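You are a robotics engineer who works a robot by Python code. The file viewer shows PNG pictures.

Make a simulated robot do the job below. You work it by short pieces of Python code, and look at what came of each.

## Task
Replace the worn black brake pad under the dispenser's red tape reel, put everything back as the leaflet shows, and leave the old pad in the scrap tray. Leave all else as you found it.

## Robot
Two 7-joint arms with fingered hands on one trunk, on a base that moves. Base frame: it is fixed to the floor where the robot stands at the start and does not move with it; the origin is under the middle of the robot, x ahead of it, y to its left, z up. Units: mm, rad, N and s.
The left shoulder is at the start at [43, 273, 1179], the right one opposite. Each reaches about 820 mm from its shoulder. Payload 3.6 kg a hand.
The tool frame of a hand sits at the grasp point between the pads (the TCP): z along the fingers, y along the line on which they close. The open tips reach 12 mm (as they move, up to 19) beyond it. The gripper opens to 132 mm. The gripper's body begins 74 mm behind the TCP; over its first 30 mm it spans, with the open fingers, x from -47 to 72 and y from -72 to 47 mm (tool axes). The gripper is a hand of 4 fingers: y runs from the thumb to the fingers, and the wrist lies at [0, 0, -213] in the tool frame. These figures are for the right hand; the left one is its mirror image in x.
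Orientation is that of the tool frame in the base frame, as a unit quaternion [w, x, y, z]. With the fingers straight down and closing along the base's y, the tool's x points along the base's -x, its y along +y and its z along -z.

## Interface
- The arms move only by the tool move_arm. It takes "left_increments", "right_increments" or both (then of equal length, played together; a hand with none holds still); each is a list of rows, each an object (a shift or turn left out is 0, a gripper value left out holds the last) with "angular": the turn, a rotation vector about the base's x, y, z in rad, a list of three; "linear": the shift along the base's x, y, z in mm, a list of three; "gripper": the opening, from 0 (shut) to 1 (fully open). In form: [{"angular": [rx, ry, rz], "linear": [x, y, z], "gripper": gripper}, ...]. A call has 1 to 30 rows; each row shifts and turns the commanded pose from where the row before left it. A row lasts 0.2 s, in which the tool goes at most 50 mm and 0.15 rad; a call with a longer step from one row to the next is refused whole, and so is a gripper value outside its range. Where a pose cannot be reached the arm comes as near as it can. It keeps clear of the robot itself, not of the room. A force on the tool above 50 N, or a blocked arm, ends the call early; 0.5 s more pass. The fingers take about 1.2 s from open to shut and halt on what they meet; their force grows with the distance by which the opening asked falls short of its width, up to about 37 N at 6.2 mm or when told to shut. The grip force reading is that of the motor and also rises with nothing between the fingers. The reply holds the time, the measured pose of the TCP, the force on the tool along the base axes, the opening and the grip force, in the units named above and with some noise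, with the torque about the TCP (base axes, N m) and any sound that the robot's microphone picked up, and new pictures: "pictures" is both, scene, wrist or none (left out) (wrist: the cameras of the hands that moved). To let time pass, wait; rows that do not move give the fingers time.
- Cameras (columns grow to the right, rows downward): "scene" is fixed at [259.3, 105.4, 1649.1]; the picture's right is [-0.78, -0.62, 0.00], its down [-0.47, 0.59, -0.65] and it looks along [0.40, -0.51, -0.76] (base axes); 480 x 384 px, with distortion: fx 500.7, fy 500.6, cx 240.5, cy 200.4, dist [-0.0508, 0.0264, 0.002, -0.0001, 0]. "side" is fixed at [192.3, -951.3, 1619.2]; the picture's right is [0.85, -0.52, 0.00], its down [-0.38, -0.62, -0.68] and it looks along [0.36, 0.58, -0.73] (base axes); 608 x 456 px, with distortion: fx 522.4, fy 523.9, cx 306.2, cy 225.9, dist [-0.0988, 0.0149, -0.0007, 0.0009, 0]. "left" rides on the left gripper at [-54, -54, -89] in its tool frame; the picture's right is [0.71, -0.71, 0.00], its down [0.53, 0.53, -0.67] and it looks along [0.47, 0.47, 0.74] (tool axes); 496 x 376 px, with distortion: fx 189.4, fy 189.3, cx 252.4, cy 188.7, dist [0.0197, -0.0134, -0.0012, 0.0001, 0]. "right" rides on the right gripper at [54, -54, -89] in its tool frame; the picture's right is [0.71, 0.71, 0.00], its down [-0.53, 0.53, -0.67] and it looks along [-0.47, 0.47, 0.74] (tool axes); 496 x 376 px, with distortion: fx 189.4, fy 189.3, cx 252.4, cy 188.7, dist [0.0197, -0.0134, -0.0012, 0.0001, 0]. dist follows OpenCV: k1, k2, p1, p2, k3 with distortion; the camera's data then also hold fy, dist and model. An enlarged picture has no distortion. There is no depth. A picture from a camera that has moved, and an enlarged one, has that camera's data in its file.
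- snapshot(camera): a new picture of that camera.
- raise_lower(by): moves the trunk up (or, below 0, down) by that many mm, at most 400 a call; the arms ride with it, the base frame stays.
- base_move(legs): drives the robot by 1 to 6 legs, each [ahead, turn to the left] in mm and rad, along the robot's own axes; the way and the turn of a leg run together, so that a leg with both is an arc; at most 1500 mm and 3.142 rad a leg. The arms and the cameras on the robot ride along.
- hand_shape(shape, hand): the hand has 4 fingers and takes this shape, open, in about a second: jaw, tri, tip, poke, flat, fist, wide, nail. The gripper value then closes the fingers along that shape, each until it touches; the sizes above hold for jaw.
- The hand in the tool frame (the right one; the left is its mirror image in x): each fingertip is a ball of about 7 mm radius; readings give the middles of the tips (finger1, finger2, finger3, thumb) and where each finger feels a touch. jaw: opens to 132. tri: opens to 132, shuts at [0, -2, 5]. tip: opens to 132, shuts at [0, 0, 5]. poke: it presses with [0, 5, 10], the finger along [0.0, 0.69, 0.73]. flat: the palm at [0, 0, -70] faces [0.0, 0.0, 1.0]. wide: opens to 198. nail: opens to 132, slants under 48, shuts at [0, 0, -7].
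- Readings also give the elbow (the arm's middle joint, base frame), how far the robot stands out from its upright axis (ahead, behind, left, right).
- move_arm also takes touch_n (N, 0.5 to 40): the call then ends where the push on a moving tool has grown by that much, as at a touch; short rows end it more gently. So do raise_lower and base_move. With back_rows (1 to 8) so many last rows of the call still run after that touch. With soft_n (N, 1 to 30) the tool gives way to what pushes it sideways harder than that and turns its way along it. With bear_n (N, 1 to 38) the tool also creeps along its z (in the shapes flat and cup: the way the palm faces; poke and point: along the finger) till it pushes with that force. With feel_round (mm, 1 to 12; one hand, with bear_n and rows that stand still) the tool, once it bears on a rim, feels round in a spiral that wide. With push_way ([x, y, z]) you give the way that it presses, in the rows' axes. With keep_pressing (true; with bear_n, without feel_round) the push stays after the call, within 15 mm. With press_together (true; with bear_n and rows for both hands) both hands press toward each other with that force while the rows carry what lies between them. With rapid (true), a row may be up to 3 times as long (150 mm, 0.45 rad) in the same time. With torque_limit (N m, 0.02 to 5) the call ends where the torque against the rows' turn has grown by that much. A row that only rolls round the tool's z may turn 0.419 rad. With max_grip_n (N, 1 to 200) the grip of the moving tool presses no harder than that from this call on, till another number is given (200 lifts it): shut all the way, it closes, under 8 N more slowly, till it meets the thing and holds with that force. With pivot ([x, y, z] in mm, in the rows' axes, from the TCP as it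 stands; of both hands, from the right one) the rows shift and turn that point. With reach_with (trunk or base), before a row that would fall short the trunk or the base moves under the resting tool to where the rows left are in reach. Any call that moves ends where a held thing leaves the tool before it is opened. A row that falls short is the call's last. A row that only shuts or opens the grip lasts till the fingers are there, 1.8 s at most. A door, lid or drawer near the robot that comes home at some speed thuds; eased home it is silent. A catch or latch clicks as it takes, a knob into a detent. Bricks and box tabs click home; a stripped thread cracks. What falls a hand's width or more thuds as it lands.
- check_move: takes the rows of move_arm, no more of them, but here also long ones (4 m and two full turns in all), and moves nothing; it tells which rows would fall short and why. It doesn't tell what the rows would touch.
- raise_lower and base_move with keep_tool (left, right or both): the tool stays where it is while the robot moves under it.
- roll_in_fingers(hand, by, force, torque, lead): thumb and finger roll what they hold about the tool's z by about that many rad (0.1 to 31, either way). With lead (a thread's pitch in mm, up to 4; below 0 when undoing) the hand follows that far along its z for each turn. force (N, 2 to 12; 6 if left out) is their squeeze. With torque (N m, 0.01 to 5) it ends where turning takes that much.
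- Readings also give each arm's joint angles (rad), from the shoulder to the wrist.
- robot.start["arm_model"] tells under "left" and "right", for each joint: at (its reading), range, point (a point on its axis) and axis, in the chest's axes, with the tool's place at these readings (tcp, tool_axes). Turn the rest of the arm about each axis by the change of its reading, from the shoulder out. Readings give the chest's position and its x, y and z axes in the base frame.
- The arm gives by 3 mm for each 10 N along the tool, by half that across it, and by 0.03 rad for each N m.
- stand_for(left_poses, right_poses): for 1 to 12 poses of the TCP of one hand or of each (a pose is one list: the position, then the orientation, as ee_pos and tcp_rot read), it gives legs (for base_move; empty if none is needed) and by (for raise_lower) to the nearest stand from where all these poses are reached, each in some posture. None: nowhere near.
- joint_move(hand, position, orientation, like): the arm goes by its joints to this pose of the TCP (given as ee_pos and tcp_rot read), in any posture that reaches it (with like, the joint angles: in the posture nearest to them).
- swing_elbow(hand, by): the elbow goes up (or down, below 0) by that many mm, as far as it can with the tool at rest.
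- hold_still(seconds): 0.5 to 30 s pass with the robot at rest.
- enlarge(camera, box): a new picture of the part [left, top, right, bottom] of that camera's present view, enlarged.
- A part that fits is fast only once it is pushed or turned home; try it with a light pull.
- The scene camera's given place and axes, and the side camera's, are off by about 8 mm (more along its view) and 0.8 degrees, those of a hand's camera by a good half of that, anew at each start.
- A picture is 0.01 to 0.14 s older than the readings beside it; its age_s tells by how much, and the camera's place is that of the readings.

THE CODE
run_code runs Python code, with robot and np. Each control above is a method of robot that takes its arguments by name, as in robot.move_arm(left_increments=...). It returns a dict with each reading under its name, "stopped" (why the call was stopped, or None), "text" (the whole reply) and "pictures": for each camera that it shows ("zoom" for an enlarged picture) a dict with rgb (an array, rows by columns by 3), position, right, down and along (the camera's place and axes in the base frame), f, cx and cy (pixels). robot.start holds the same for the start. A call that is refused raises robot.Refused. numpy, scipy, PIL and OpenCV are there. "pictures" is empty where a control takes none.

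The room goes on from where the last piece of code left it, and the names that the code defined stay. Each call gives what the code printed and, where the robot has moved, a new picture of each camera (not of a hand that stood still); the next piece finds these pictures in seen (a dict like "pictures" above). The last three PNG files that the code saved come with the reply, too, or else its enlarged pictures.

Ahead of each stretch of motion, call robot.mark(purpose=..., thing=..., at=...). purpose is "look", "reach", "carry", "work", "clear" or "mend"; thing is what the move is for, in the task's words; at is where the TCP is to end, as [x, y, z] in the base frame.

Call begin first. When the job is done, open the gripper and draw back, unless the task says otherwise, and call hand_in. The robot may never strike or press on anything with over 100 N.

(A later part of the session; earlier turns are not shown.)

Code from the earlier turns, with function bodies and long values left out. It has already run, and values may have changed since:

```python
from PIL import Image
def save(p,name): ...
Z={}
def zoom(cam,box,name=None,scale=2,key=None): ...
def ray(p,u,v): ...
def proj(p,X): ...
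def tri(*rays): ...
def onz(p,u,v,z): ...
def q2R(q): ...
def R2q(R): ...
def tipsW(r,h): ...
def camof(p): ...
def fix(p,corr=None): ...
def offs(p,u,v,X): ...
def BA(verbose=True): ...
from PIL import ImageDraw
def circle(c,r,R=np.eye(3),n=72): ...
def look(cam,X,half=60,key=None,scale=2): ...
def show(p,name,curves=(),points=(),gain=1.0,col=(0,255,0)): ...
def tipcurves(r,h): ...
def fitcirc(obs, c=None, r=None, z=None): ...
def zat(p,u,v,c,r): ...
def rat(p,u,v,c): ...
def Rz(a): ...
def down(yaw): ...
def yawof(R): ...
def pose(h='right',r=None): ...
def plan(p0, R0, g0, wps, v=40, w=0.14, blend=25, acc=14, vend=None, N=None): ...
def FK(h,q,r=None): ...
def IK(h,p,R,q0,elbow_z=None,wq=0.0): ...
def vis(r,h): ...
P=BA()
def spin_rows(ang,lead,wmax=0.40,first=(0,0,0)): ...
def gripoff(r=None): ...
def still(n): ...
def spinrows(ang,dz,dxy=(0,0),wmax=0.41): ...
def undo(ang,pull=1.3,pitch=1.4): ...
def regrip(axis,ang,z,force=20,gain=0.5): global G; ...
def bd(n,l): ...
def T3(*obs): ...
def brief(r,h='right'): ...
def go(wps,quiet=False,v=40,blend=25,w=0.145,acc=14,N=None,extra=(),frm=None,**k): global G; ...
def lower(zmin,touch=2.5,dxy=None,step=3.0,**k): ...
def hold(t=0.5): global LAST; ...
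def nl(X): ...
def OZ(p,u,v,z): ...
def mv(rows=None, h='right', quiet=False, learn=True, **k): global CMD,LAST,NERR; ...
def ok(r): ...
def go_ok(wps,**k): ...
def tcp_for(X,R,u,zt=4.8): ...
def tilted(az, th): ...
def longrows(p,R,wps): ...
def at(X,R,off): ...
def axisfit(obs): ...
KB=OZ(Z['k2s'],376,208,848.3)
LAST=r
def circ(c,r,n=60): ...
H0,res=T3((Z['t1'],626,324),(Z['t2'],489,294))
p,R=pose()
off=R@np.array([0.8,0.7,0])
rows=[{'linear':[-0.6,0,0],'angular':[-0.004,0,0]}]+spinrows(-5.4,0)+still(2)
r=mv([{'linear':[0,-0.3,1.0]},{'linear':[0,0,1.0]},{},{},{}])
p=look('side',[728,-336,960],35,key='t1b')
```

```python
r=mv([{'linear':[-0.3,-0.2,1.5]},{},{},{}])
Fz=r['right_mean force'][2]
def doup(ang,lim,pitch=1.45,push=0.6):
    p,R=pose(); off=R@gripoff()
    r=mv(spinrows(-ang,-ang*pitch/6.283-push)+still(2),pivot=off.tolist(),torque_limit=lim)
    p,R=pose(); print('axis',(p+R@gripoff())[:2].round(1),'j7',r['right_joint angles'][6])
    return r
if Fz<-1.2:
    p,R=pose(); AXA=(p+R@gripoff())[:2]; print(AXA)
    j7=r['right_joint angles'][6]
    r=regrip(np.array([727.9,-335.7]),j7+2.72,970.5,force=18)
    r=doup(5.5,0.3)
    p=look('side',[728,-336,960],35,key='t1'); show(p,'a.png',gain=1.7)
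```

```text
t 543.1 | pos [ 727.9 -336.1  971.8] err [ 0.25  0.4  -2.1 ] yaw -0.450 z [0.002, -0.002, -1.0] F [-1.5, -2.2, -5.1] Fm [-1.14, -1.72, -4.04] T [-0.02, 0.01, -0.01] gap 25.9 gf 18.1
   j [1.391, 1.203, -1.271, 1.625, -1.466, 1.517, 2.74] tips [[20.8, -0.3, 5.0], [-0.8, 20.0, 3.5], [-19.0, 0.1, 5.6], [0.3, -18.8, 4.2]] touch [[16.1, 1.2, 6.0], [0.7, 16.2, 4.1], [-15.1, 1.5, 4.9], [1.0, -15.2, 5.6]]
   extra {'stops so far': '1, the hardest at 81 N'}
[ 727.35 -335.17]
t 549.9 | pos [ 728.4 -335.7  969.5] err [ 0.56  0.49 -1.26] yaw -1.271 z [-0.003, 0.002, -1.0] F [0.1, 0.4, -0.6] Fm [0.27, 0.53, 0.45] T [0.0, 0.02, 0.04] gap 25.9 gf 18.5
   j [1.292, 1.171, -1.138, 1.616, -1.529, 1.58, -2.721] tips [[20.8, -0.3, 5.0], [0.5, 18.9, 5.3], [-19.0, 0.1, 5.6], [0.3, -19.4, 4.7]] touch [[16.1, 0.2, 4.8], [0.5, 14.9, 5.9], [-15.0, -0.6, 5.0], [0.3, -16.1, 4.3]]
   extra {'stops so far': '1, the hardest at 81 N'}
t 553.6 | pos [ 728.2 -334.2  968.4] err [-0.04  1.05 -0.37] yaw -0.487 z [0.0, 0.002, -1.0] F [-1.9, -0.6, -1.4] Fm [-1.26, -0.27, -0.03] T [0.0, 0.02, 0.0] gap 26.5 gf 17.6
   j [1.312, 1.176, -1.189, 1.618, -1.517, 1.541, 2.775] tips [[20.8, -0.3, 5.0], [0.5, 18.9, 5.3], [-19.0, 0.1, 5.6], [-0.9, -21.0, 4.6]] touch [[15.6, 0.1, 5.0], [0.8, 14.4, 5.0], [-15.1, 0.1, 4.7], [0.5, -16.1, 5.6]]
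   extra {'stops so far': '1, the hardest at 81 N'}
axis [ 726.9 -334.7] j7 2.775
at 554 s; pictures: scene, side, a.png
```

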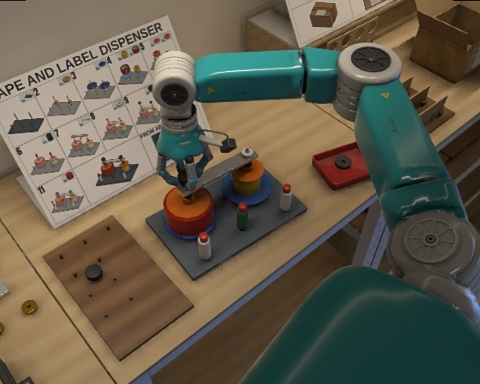

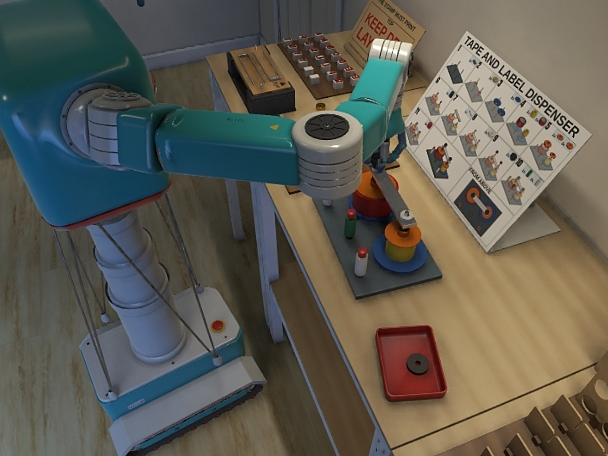

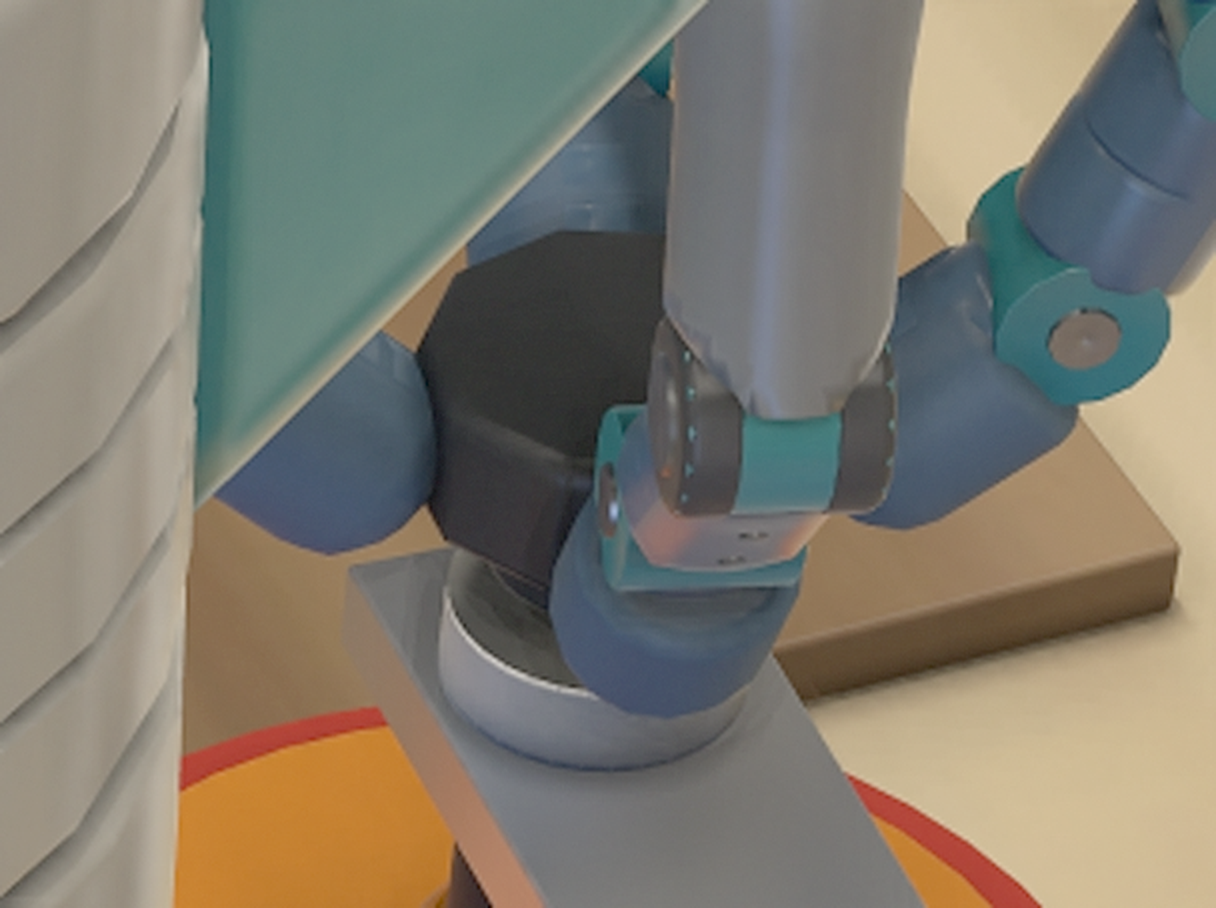

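```python
zk=971.0
for i in range(5):
    j7=LAST['right_joint angles'][6]
    r=regrip(np.array([727.7,-335.4]),j7+2.72,zk-2.0,force=20)
    if r['stopped']: break
    r=doup(5.5,0.25); zk-=1.27
    print('elbow',r['right_elbow'])
    if r['stopped']: break
p=look('side',[728,-336,960],35,key='t1'); show(p,'a.png',gain=1.7)
p=look('scene',[728,-336,960],35,key='t2'); show(p,'b.png',gain=1.7)
```

```text
t 559.4 | pos [ 728.1 -337.5  965.9] err [ 0.17 -1.3  -2.77] yaw -1.274 z [0.002, -0.001, -1.0] F [-0.4, -1.6, -0.5] Fm [-0.56, -0.81, 0.34] T [0.02, 0.0, -0.01] gap 25.4 gf 13.8
   j [1.262, 1.162, -1.11, 1.616, -1.553, 1.587, -2.717] tips [[20.3, -0.1, 4.6], [0.5, 18.9, 5.3], [-18.4, 0.5, 4.8], [0.1, -18.5, 5.6]] touch [[17.8, -0.5, 4.4], [0.3, 14.7, 5.0], [-14.5, -0.7, 4.9], [0.7, -16.4, 6.7]]
   extra {'stops so far': '1, the hardest at 81 N'}
t 563.5 | pos [ 729.  -337.1  967.2] err [ 0.34 -1.04  0.34] yaw -0.485 z [0.001, -0.004, -1.0] F [1.8, -0.8, -1.2] Fm [1.87, -1.12, -0.13] T [0.02, 0.02, 0.02] gap 25.4 gf 19.5
   j [1.292, 1.168, -1.169, 1.614, -1.536, 1.55, 2.779] tips [[20.3, -0.1, 4.6], [0.5, 18.9, 5.3], [-18.4, 0.4, 4.6], [0.1, -18.5, 5.6]] touch [[17.2, 0.5, 4.9], [0.2, 14.3, 5.3], [-14.3, 0.1, 5.4], [1.6, -16.5, 5.1]]
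   extra {'stops so far': '1, the hardest at 81 N'}
axis [ 728.3 -336.5] j7 2.779
elbow [489.3, -505.1, 1185.0]
t 569.6 | pos [ 727.8 -334.3  967.3] err [-0.29  0.83 -0.05] yaw -1.280 z [0.002, -0.004, -1.0] F [0.1, 0.1, 0.2] Fm [0.17, -0.39, 0.71] T [-0.01, -0.01, 0.04] gap 27.4 gf 20.1
   j [1.258, 1.159, -1.112, 1.621, -1.559, 1.581, -2.707] tips [[19.2, -0.4, 3.7], [0.5, 18.9, 5.3], [-18.9, -0.5, 5.1], [0.1, -18.5, 5.6]] touch [[14.3, -0.1, 4.5], [-1.0, 14.6, 4.1], [-15.7, -0.1, 4.9], [0.0, -16.3, 4.7]]
   extra {'stops so far': '1, the hardest at 81 N'}
t 573.3 | pos [ 727.3 -335.1  965.8] err [-0.81  0.06  0.27] yaw -0.497 z [0.0, -0.006, -1.0] F [-2.1, -0.6, 0.0] Fm [-1.75, -1.0, -0.18] T [0.02, -0.02, 0.02] gap 27.4 gf 19.9
   j [1.302, 1.169, -1.183, 1.618, -1.529, 1.546, 2.794] tips [[19.2, -0.4, 3.7], [0.5, 18.9, 5.3], [-18.9, -0.5, 5.1], [0.4, -20.5, 4.5]] touch [[14.9, -0.5, 4.9], [-0.8, 14.7, 5.1], [-16.5, -0.6, 5.3], [-0.6, -15.7, 5.0]]
   extra {'stops so far': '1, the hardest at 81 N'}
axis [ 726.8 -335.7] j7 2.794
elbow [494.0, -500.8, 1186.9]
t 579.5 | pos [ 728.8 -334.5  965.1] err [ 0.51  0.74 -0.86] yaw -1.263 z [-0.001, -0.002, -1.0] F [1.0, 2.1, 0.1] Fm [0.89, 1.98, -0.37] T [0.0, -0.01, 0.02] gap 28.3 gf 20.6
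   j [1.258, 1.154, -1.114, 1.613, -1.557, 1.583, -2.724] tips [[18.1, -0.3, 4.9], [0.6, 18.0, 5.0], [-20.3, 0.0, 5.3], [0.4, -20.5, 4.5]] touch [[14.9, -0.4, 4.6], [-0.2, 14.4, 4.9], [-16.4, 0.1, 5.2], [-0.2, -16.8, 4.9]]
   extra {'stops so far': '1, the hardest at 81 N'}
t 582.2 | pos [ 725.6 -337.6  964.9] err [0. 0. 0.] yaw 1.591 z [0.003, 0.003, -1.0] F [-0.4, -0.6, 2.0] Fm None T [-0.01, 0.01, -0.27] gap 27.7 gf 19.9
   j [1.271, 1.175, -1.145, 1.63, -1.543, 1.552, 0.703] tips [[16.8, 0.4, 5.1], [-0.1, 16.8, 3.7], [-21.3, 0.0, 4.7], [-0.1, -20.7, 4.9]] touch [[14.4, -0.7, 4.7], [-0.1, 14.3, 5.0], [-16.6, -0.1, 5.1], [-0.8, -16.4, 5.0]]
   STOP stopped in row 12 (right hand): the torque grew by the amount asked; the commanded pose is now the measured one
   extra {'stops so far': '1, the hardest at 81 N'}
axis [ 727.5 -335.3] j7 0.703
elbow [487.8, -503.6, 1181.7]
at 582 s; pictures: scene, right, side, a.png, b.png
```

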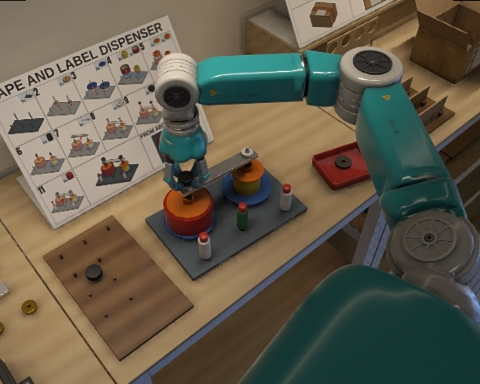

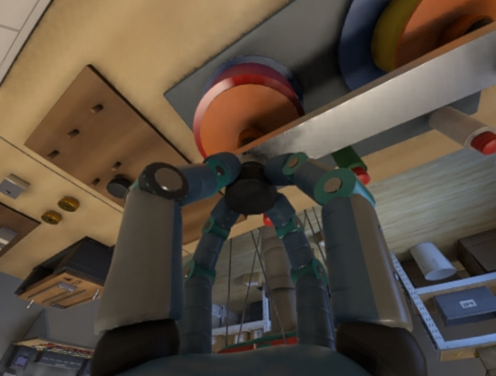

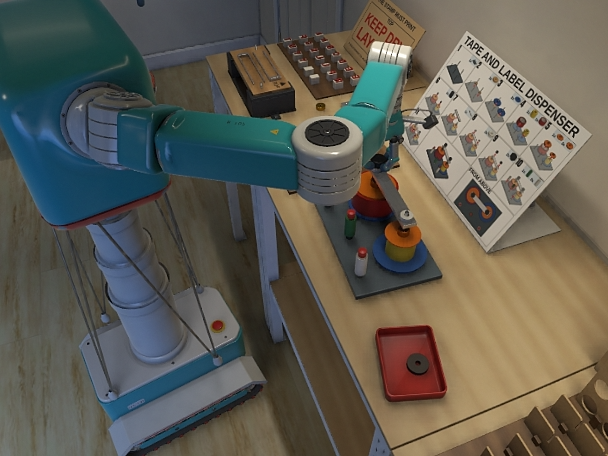

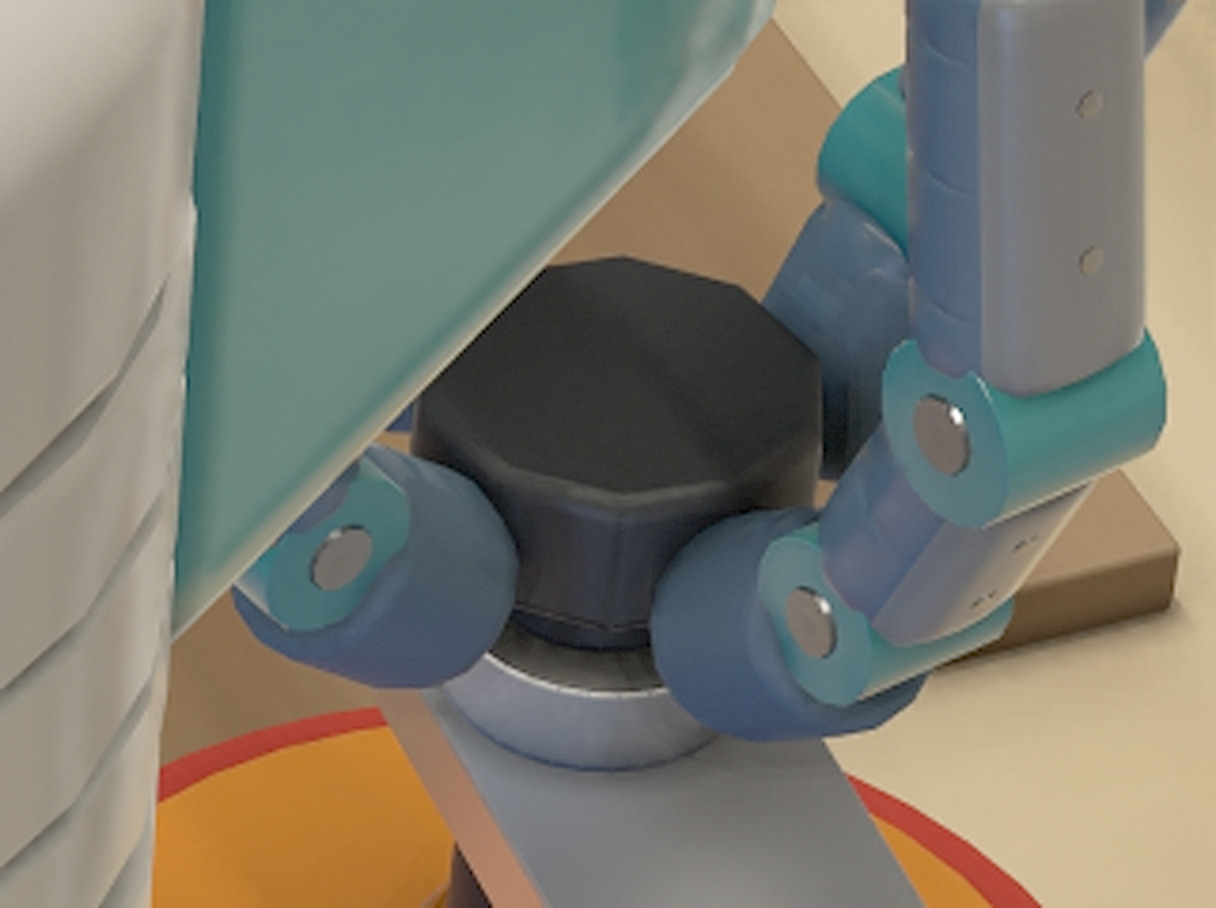

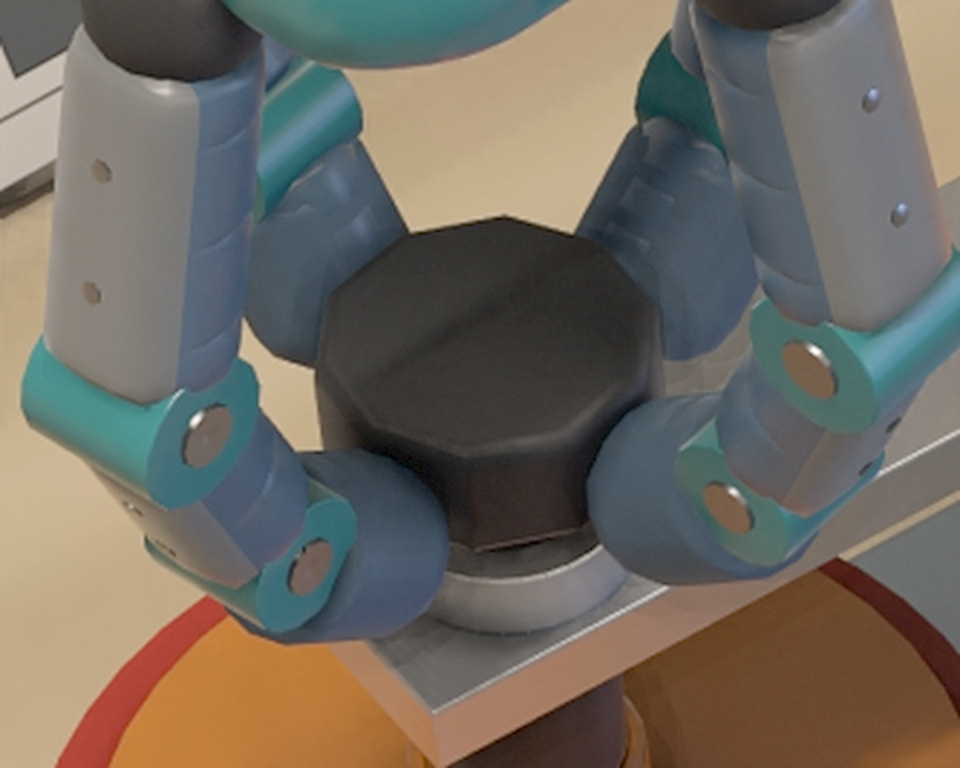

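```python
H1,res=T3((Z['t1'],617,375),(Z['t2'],488,332)); print(H1,res,P['knobA'])
cv=[circ(H1,15.3)]
show(Z['t1'],'a.png',curves=cv,gain=2); show(Z['sA'],'b.png',curves=cv,gain=2); show(Z['dA'],'c.png',curves=cv,gain=2)
r=hold(0.5) if False else None
print(LAST['text'])
```

```text
[ 727.98 -335.53  968.13] [0.1, 0.1] [ 727.64 -336.03  965.68]
clock: 582.2
left_ee_pos: [516.3, 329.4, 1129.8]
left_tcp_rot: [-0.001, -0.433, 0.901, -0.001]
left_force: [0.9, 0.7, 0.0]
left_torque: [-0.02, 0.01, -0.02]
left_finger_gap: 132.0
left_grip_force: 0.1
left_shape: jaw
left_fingertips: [[-73.2, -0.5, 5.1], [-0.1, 72.6, 4.8], [73.3, -0.2, 5.0], [-0.3, -73.7, 5.2]]
left_joint angles: [2.119, 1.731, -1.604, 2.314, -1.002, 1.621, 0.302]
left_elbow: [334.9, 552.6, 1313.9]
right_ee_pos: [725.6, -337.6, 964.9]
right_tcp_rot: [-0.002, 0.714, -0.7, 0.0]
right_force: [-0.4, -0.6, 2.0]
right_torque: [-0.01, 0.01, -0.27]
right_finger_gap: 27.7
right_grip_force: 19.9
right_shape: jaw
right_fingertips: [[16.8, 0.4, 5.1], [-0.1, 16.8, 3.7], [-21.3, 0.0, 4.7], [-0.1, -20.7, 4.9]]
right_touch: [[14.4, -0.7, 4.7], [-0.1, 14.3, 5.0], [-16.6, -0.1, 5.1], [-0.8, -16.4, 5.0]]
right_joint angles: [1.271, 1.175, -1.145, 1.63, -1.543, 1.552, 0.703]
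right_elbow: [487.8, -503.6, 1181.7]
right joints allow a turn about the tool's z of: [2.269, -3.665]
trunk travel left (down, up): [-436.0, 239.0]
robot x, y, heading: [229.3, -3.7, 0.004]
stands out: [575.0, 260.0, 627.0, 574.0]
chest position: [233.2, -0.3, 1160.4]
chest axes: [[0.9997, 0.0036, -0.0254], [-0.0036, 1.0, 0.0001], [0.0254, 0.0, 0.9997]]
stops so far: 1, the hardest at 81 N
stopped in row 12 (right hand): the torque grew by the amount asked; the commanded pose is now the measured one
at 582 s; pictures: a.png, b.png, c.png
```

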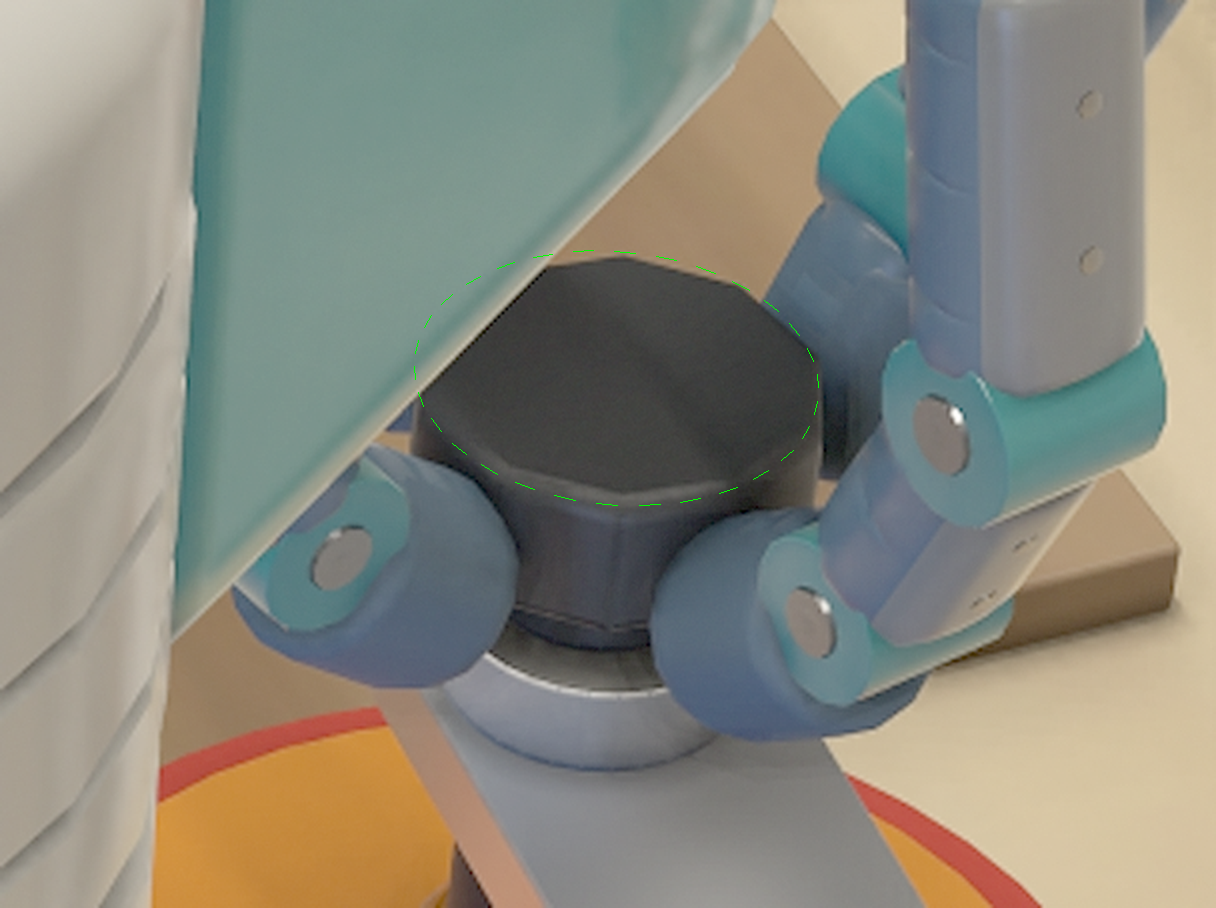

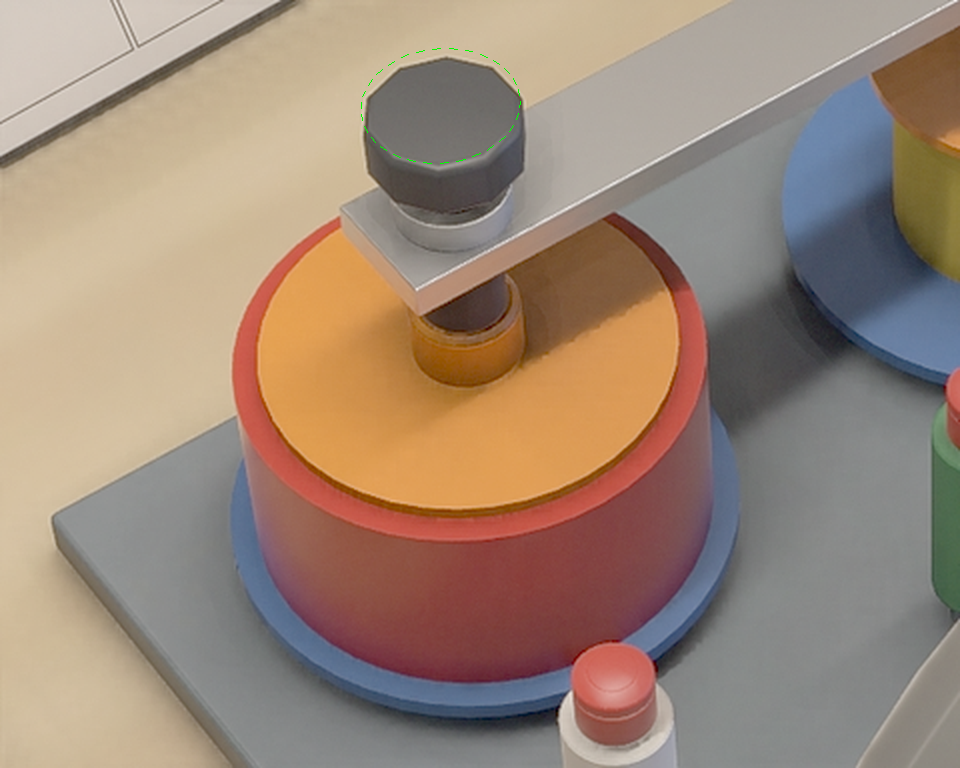

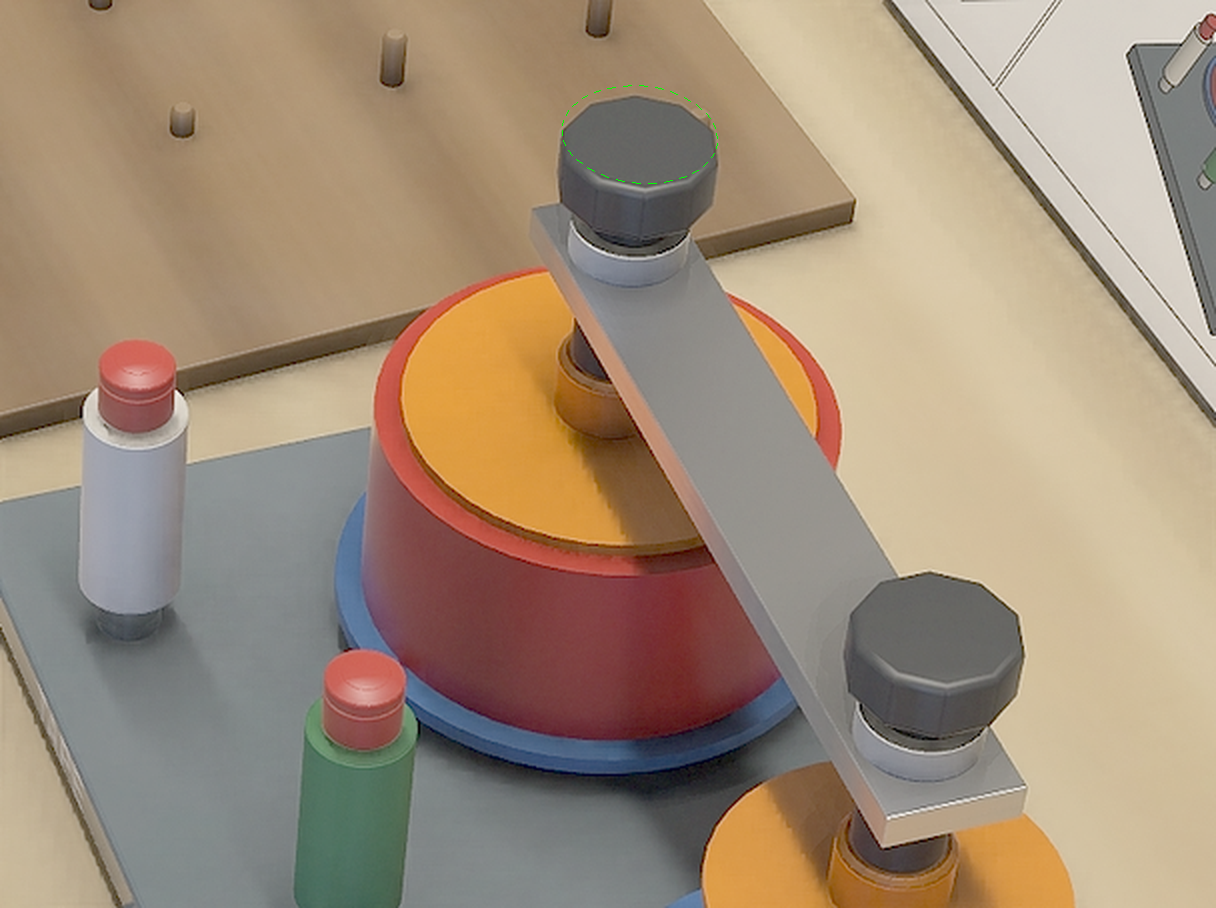

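```python
def warp_to(p_old,p_new,X):
    # resample the old enlarged picture into the new one's pixels (same fixed camera)
    qn=fix(p_new); qo=fix(p_old); s=p_new.get('scale',1); so=p_old.get('scale',1)
    Hh,Ww=p_new['rgb'].shape[:2]
    pts=np.array([[0,0],[Ww*s,0],[Ww*s,Hh*s],[0,Hh*s]],float)
    W3=[]; 
    for u,v in pts:
        o,d=ray(qn,u,v); W3.append(o+d*900)
    uo=proj(qo,np.array(W3))
    import cv2
    M=cv2.getPerspectiveTransform(np.float32(uo),np.float32(pts))
    im=np.array(Image.fromarray(p_old['rgb'].astype(np.uint8)).resize((int(p_old['rgb'].shape[1]*so),int(p_old['rgb'].shape[0]*so)),Image.LANCZOS))
    return cv2.warpPerspective(im,M,(int(Ww*s),int(Hh*s)),flags=cv2.INTER_CUBIC)
def pair(p_old,p_new,name,crop,gain=1.6):
    o=warp_to(p_old,p_new,None); s=p_new.get('scale',1)
    n=np.array(Image.fromarray(p_new['rgb'].astype(np.uint8)).resize((o.shape[1],o.shape[0]),Image.LANCZOS))
    l,t,r_,b=crop
    im=np.concatenate([o[t:b,l:r_],n[t:b,l:r_]],1).astype(float); im=(255*(im/255)**(1/gain)).astype(np.uint8)
    im=Image.fromarray(im); d=ImageDraw.Draw(im)
    for y in range(0,b-t,50): d.line([r_-l-12,y,r_-l+12,y],fill=(0,255,0))
    im.save(name)
pair(Z['dA'],Z['t1'],'a.png',(300,200,900,900))
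pair(Z['sA'],Z['t2'],'b.png',(230,160,730,768))
```

```text
at 582 s; pictures: a.png, b.png
```

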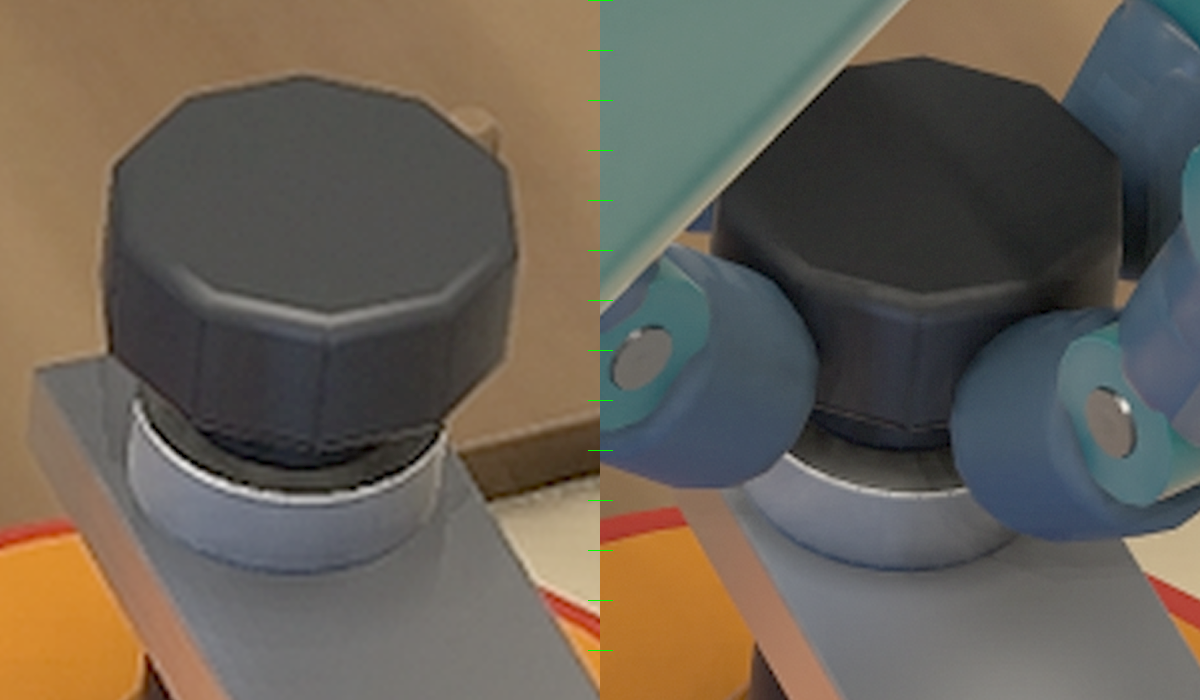

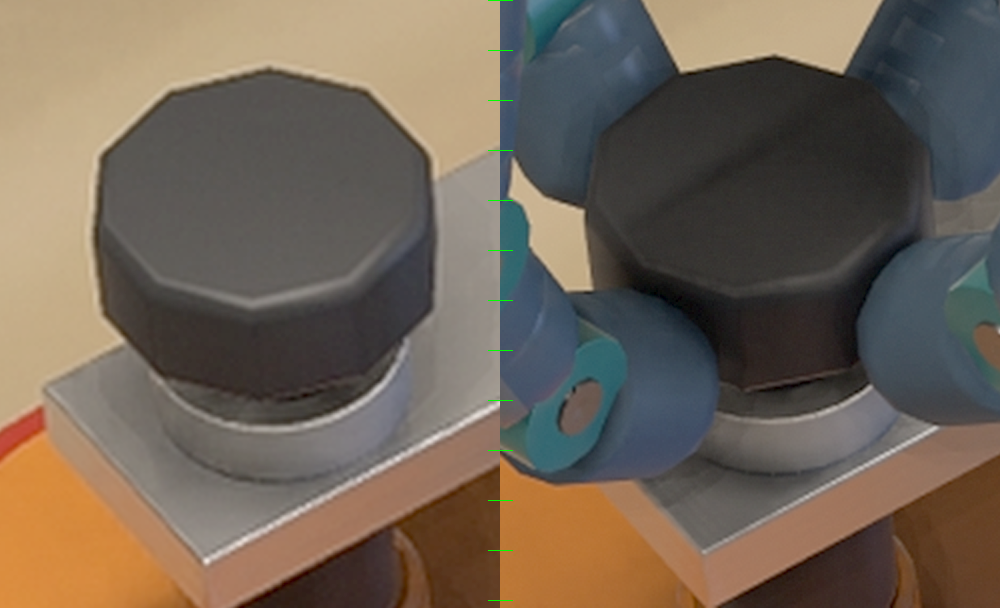

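```python
p,R=pose(); off=R@gripoff(); y0=yawof(R)
rows=[{'angular':[0,0,-0.05],'linear':[0,0,-0.012]}]*24
r=mv(rows,pivot=off.tolist(),torque_limit=0.27+0.33)
print('turned',y0-yawof(pose()[1]))
p=look('scene',[728,-336,960],35,key='t2'); pair(Z['sA'],Z['t2'],'b.png',(230,160,730,768))
p=look('side',[728,-336,960],35,key='t1'); pair(Z['dA'],Z['t1'],'a.png',(300,200,900,900))
```

```text
t 584.9 | pos [ 726.  -336.6  965. ] err [0. 0. 0.] yaw 1.337 z [0.006, -0.001, -1.0] F [-0.5, -2.1, 3.2] Fm None T [-0.03, 0.02, 0.46] gap 27.6 gf 20.2
   j [1.271, 1.173, -1.145, 1.632, -1.548, 1.553, 0.963] tips [[18.2, 0.2, 5.2], [0.0, 18.0, 5.1], [-19.9, 0.4, 5.0], [-0.1, -20.0, 4.4]] touch [[13.9, -0.3, 5.2], [-0.1, 13.8, 4.6], [-17.3, -0.9, 4.7], [0.7, -16.9, 5.3]]
   STOP stopped in row 7 (right hand): the torque grew by the amount asked; the commanded pose is now the measured one
   extra {'stops so far': '1, the hardest at 81 N'}
turned 0.25360800290847885
at 585 s; pictures: scene, right, side, b.png, a.png
```

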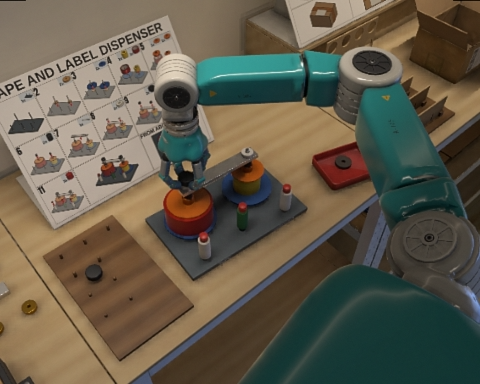

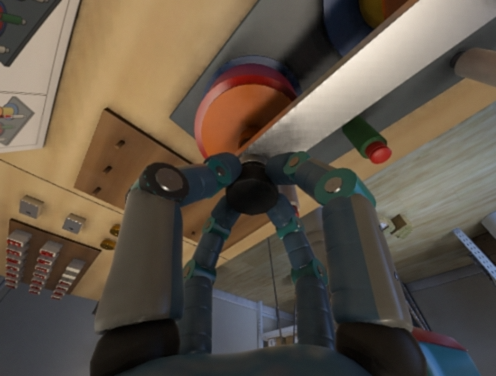

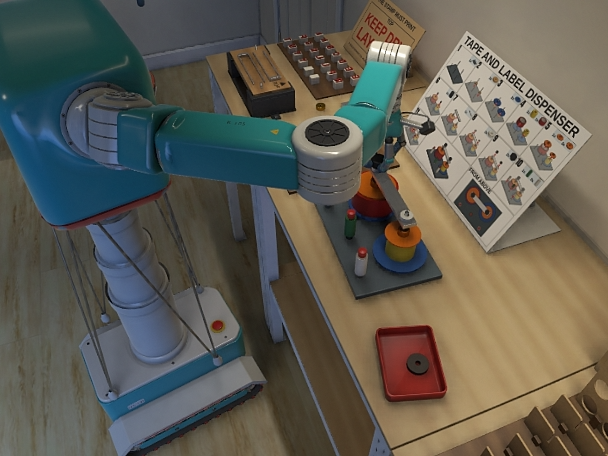

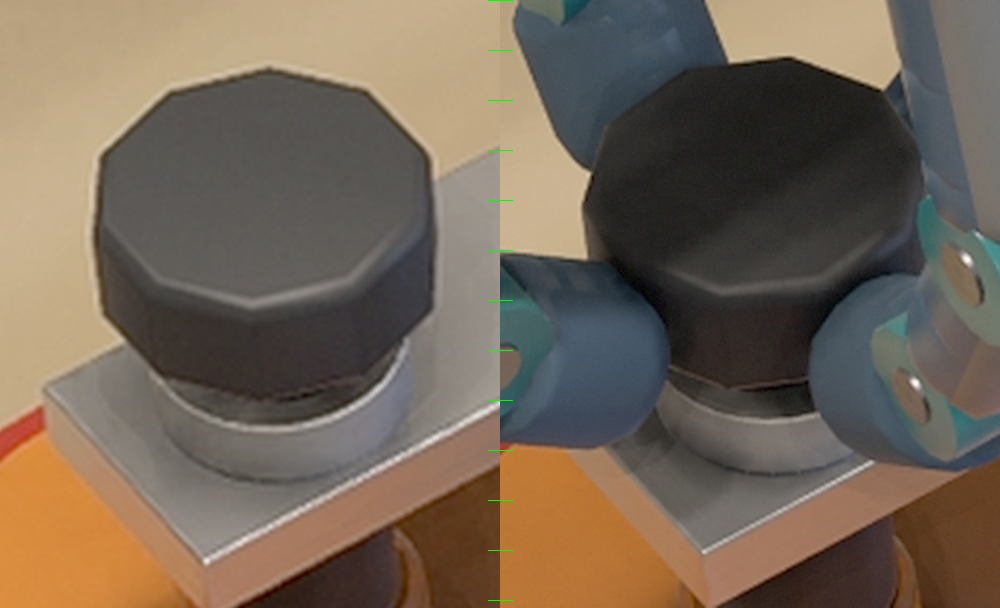

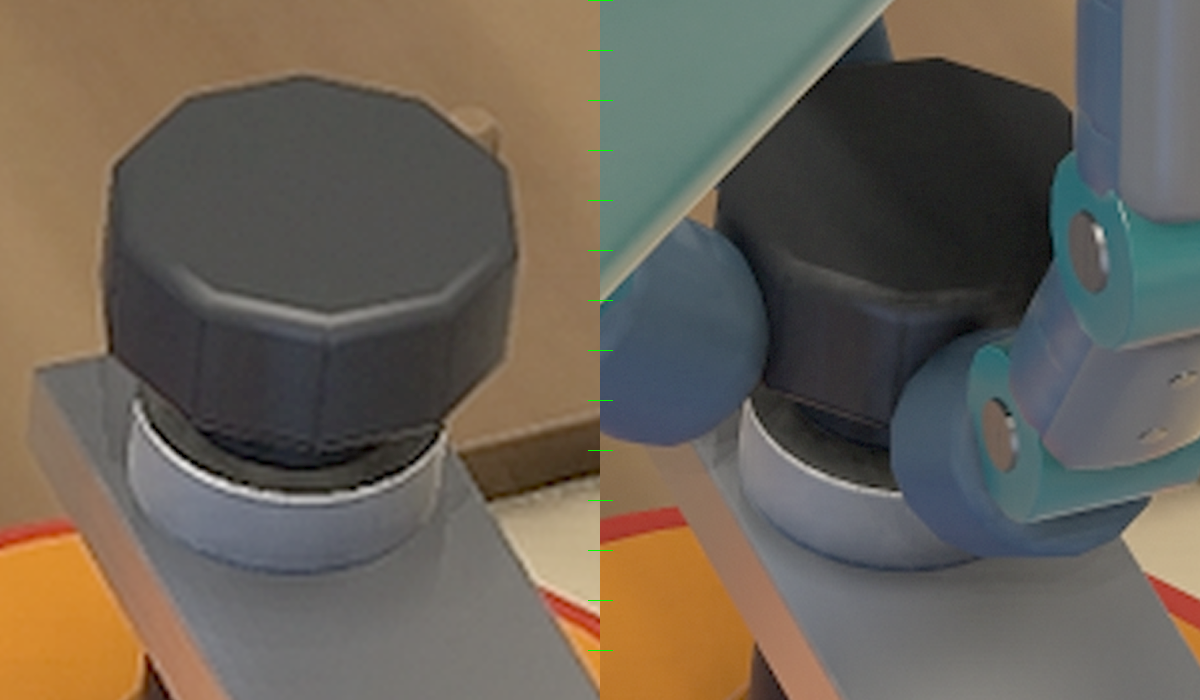

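```python
robot.mark(purpose='clear',thing='black knob on post A',at=[727,-336,1000])
r=mv([{'gripper':44/132}]); G=44/132; CMD=list(pose()); NERR=1
robot.mark(purpose='reach',thing='second black knob',at=[KB[0],KB[1],846.5])
yl=3.67
wps=[([727,-335,1003],down(1.6),None,25),([KB[0]-15,KB[1]-60,975],down(3.0),None),([KB[0],KB[1],912],down(yl),40/132)]
rows=plan(*CMD,G,wps,v=45,blend=[12,60],w=0.148,acc=14)
c=robot.check_move(right_increments=rows[:30]); print(len(rows),c['text'][:130].split('\n')[0])
if c['text'].startswith('every row'):
    go_ok(wps,v=45,blend=[12,60],w=0.148)
    s=robot.snapshot(camera='right'); q=s['pictures']['right']; print(proj(q,np.array([[728,-336,947.]])))
    u,v=proj(q,np.array([[728,-336,947.]]))[0]
    p=zoom('right',[int(u-40),int(min(v-30,376-60)),int(u+40),int(min(v+30,376))],key='gapA'); show(p,'a.png',gain=1.6)
    p=look('side',[728,-336,900],80,key='t1'); pair(Z['dA'],Z['t1'],'b.png',(300,0,1000,900),gain=1.3)
```

```text
t 586.0 | pos [ 726.5 -336.2  962.3] err [ 0.5  0.4 -2.7] yaw 1.320 z [0.007, -0.002, -1.0] F [-0.3, -0.3, -0.7] Fm [-0.31, -0.5, 1.68] T [0.0, -0.01, 0.0] gap 43.6 gf 0.0
   j [1.269, 1.171, -1.145, 1.632, -1.55, 1.552, 0.979] tips [[28.9, -0.4, 5.6], [0.5, 28.9, 4.7], [-29.0, 0.2, 5.4], [-0.1, -29.0, 5.3]] touch None
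   extra {'stops so far': '1, the hardest at 81 N'}
19 every row is in reach
t 590.3 | pos [ 782.1 -125.8  913.4] err [ 0.14 -0.2   0.7 ] yaw -2.609 z [0.0, 0.0, -1.0] F [-0.1, 0.9, -1.2] Fm None T [0.0, -0.02, 0.01] gap 40.1 gf 0.0
   j [1.424, 0.548, -1.236, 1.189, -1.653, 1.539, -1.194] tips [[26.6, 0.6, 4.9], [0.8, 25.5, 5.2], [-26.5, -0.1, 5.7], [0.4, -25.8, 5.5]] touch None
   extra {'stops so far': '1, the hardest at 81 N'}
[[251.35 333.87]]
at 590 s; pictures: scene, right, side, a.png, b.png
```

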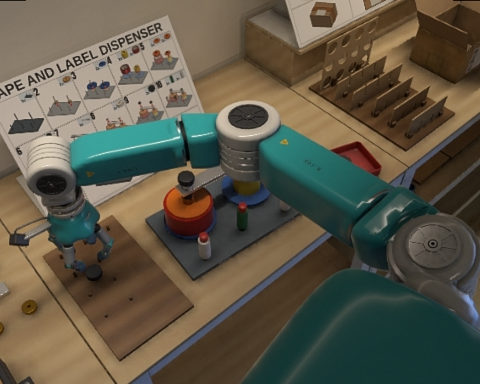

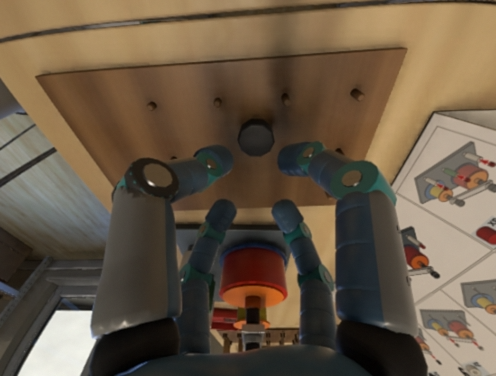

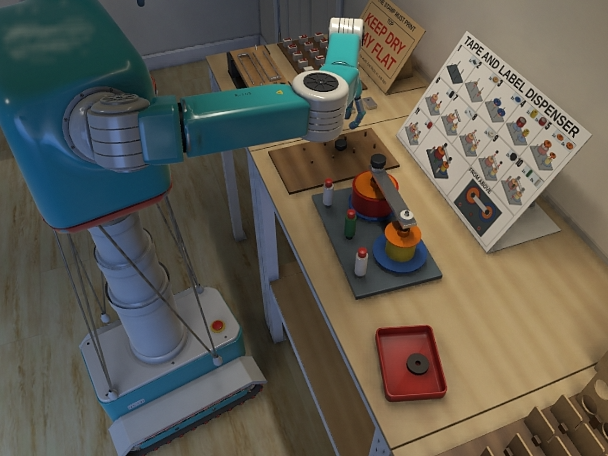

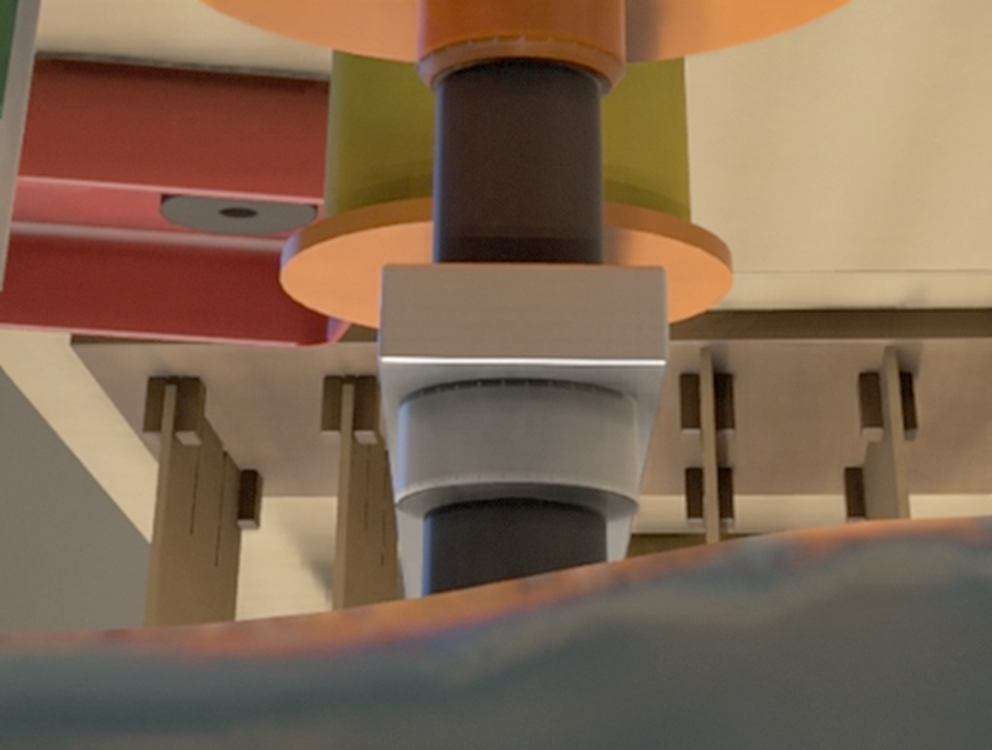

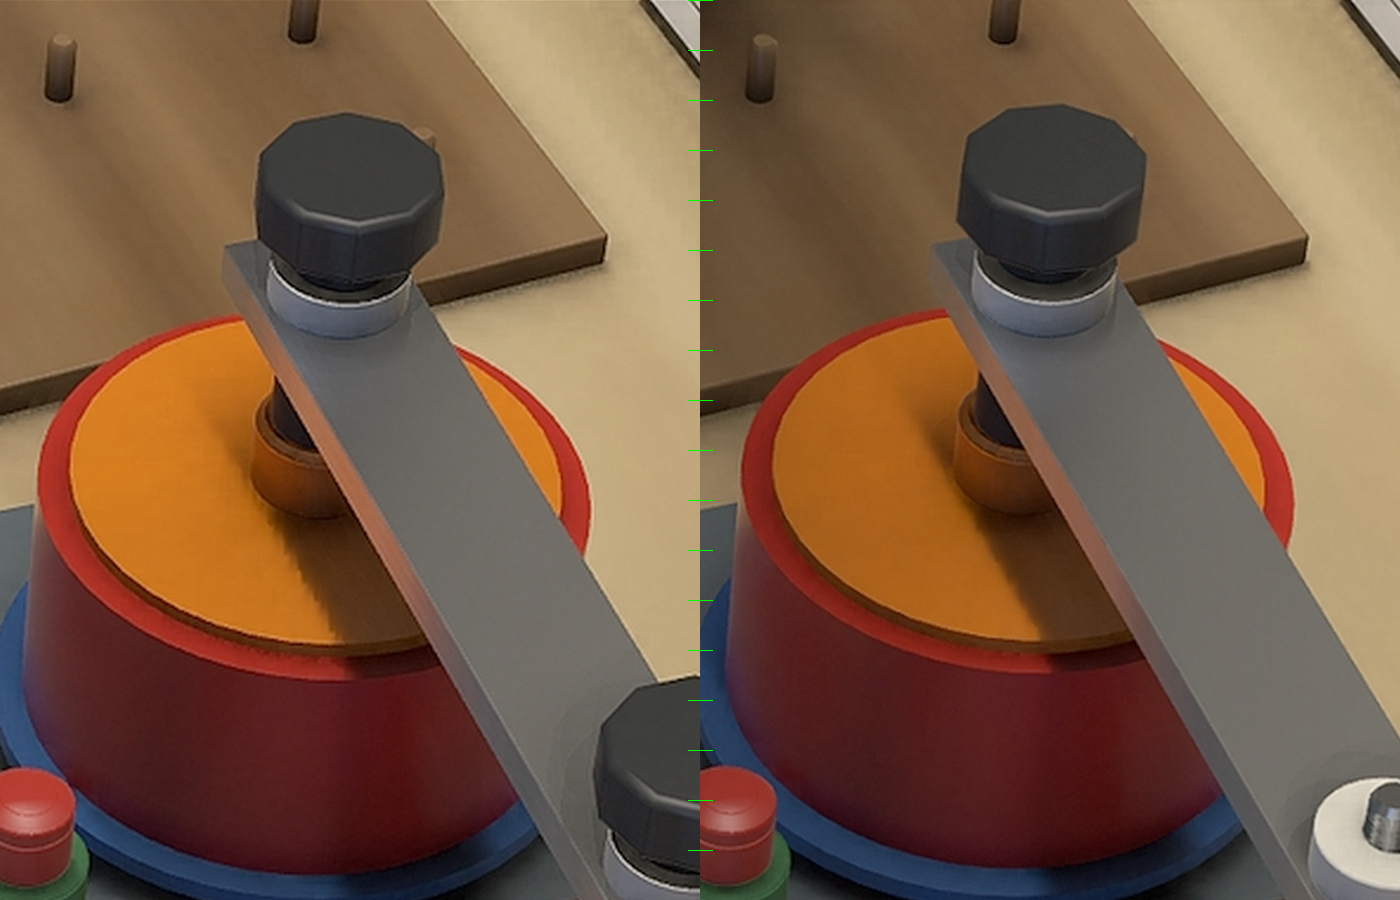

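```python
p=look('side',[782,-125,845],35,key='kb1'); show(p,'a.png',gain=1.6,curves=[circ(KB,15.3)])
p=look('scene',[782,-125,845],35,key='kb2'); show(p,'b.png',gain=1.6,curves=[circ(KB,15.3)])
print({k:np.round(v,0).tolist() for k,v in P.items() if 'peg' in k})
```

```text
{'peg_s1': [705.0, -83.0, 835.0], 'peg_s2': [695.0, -135.0, 835.0], 'peg_s3': [759.0, -93.0, 835.0], 'peg_s4': [749.0, -145.0, 835.0], 'peg_l1': [813.0, -103.0, 842.0], 'peg_l2': [803.0, -155.0, 842.0], 'peg_l3': [867.0, -113.0, 842.0], 'peg_l4': [857.0, -165.0, 842.0], 'peg_l5': [848.0, -217.0, 842.0]}
at 590 s; pictures: a.png, b.png
```

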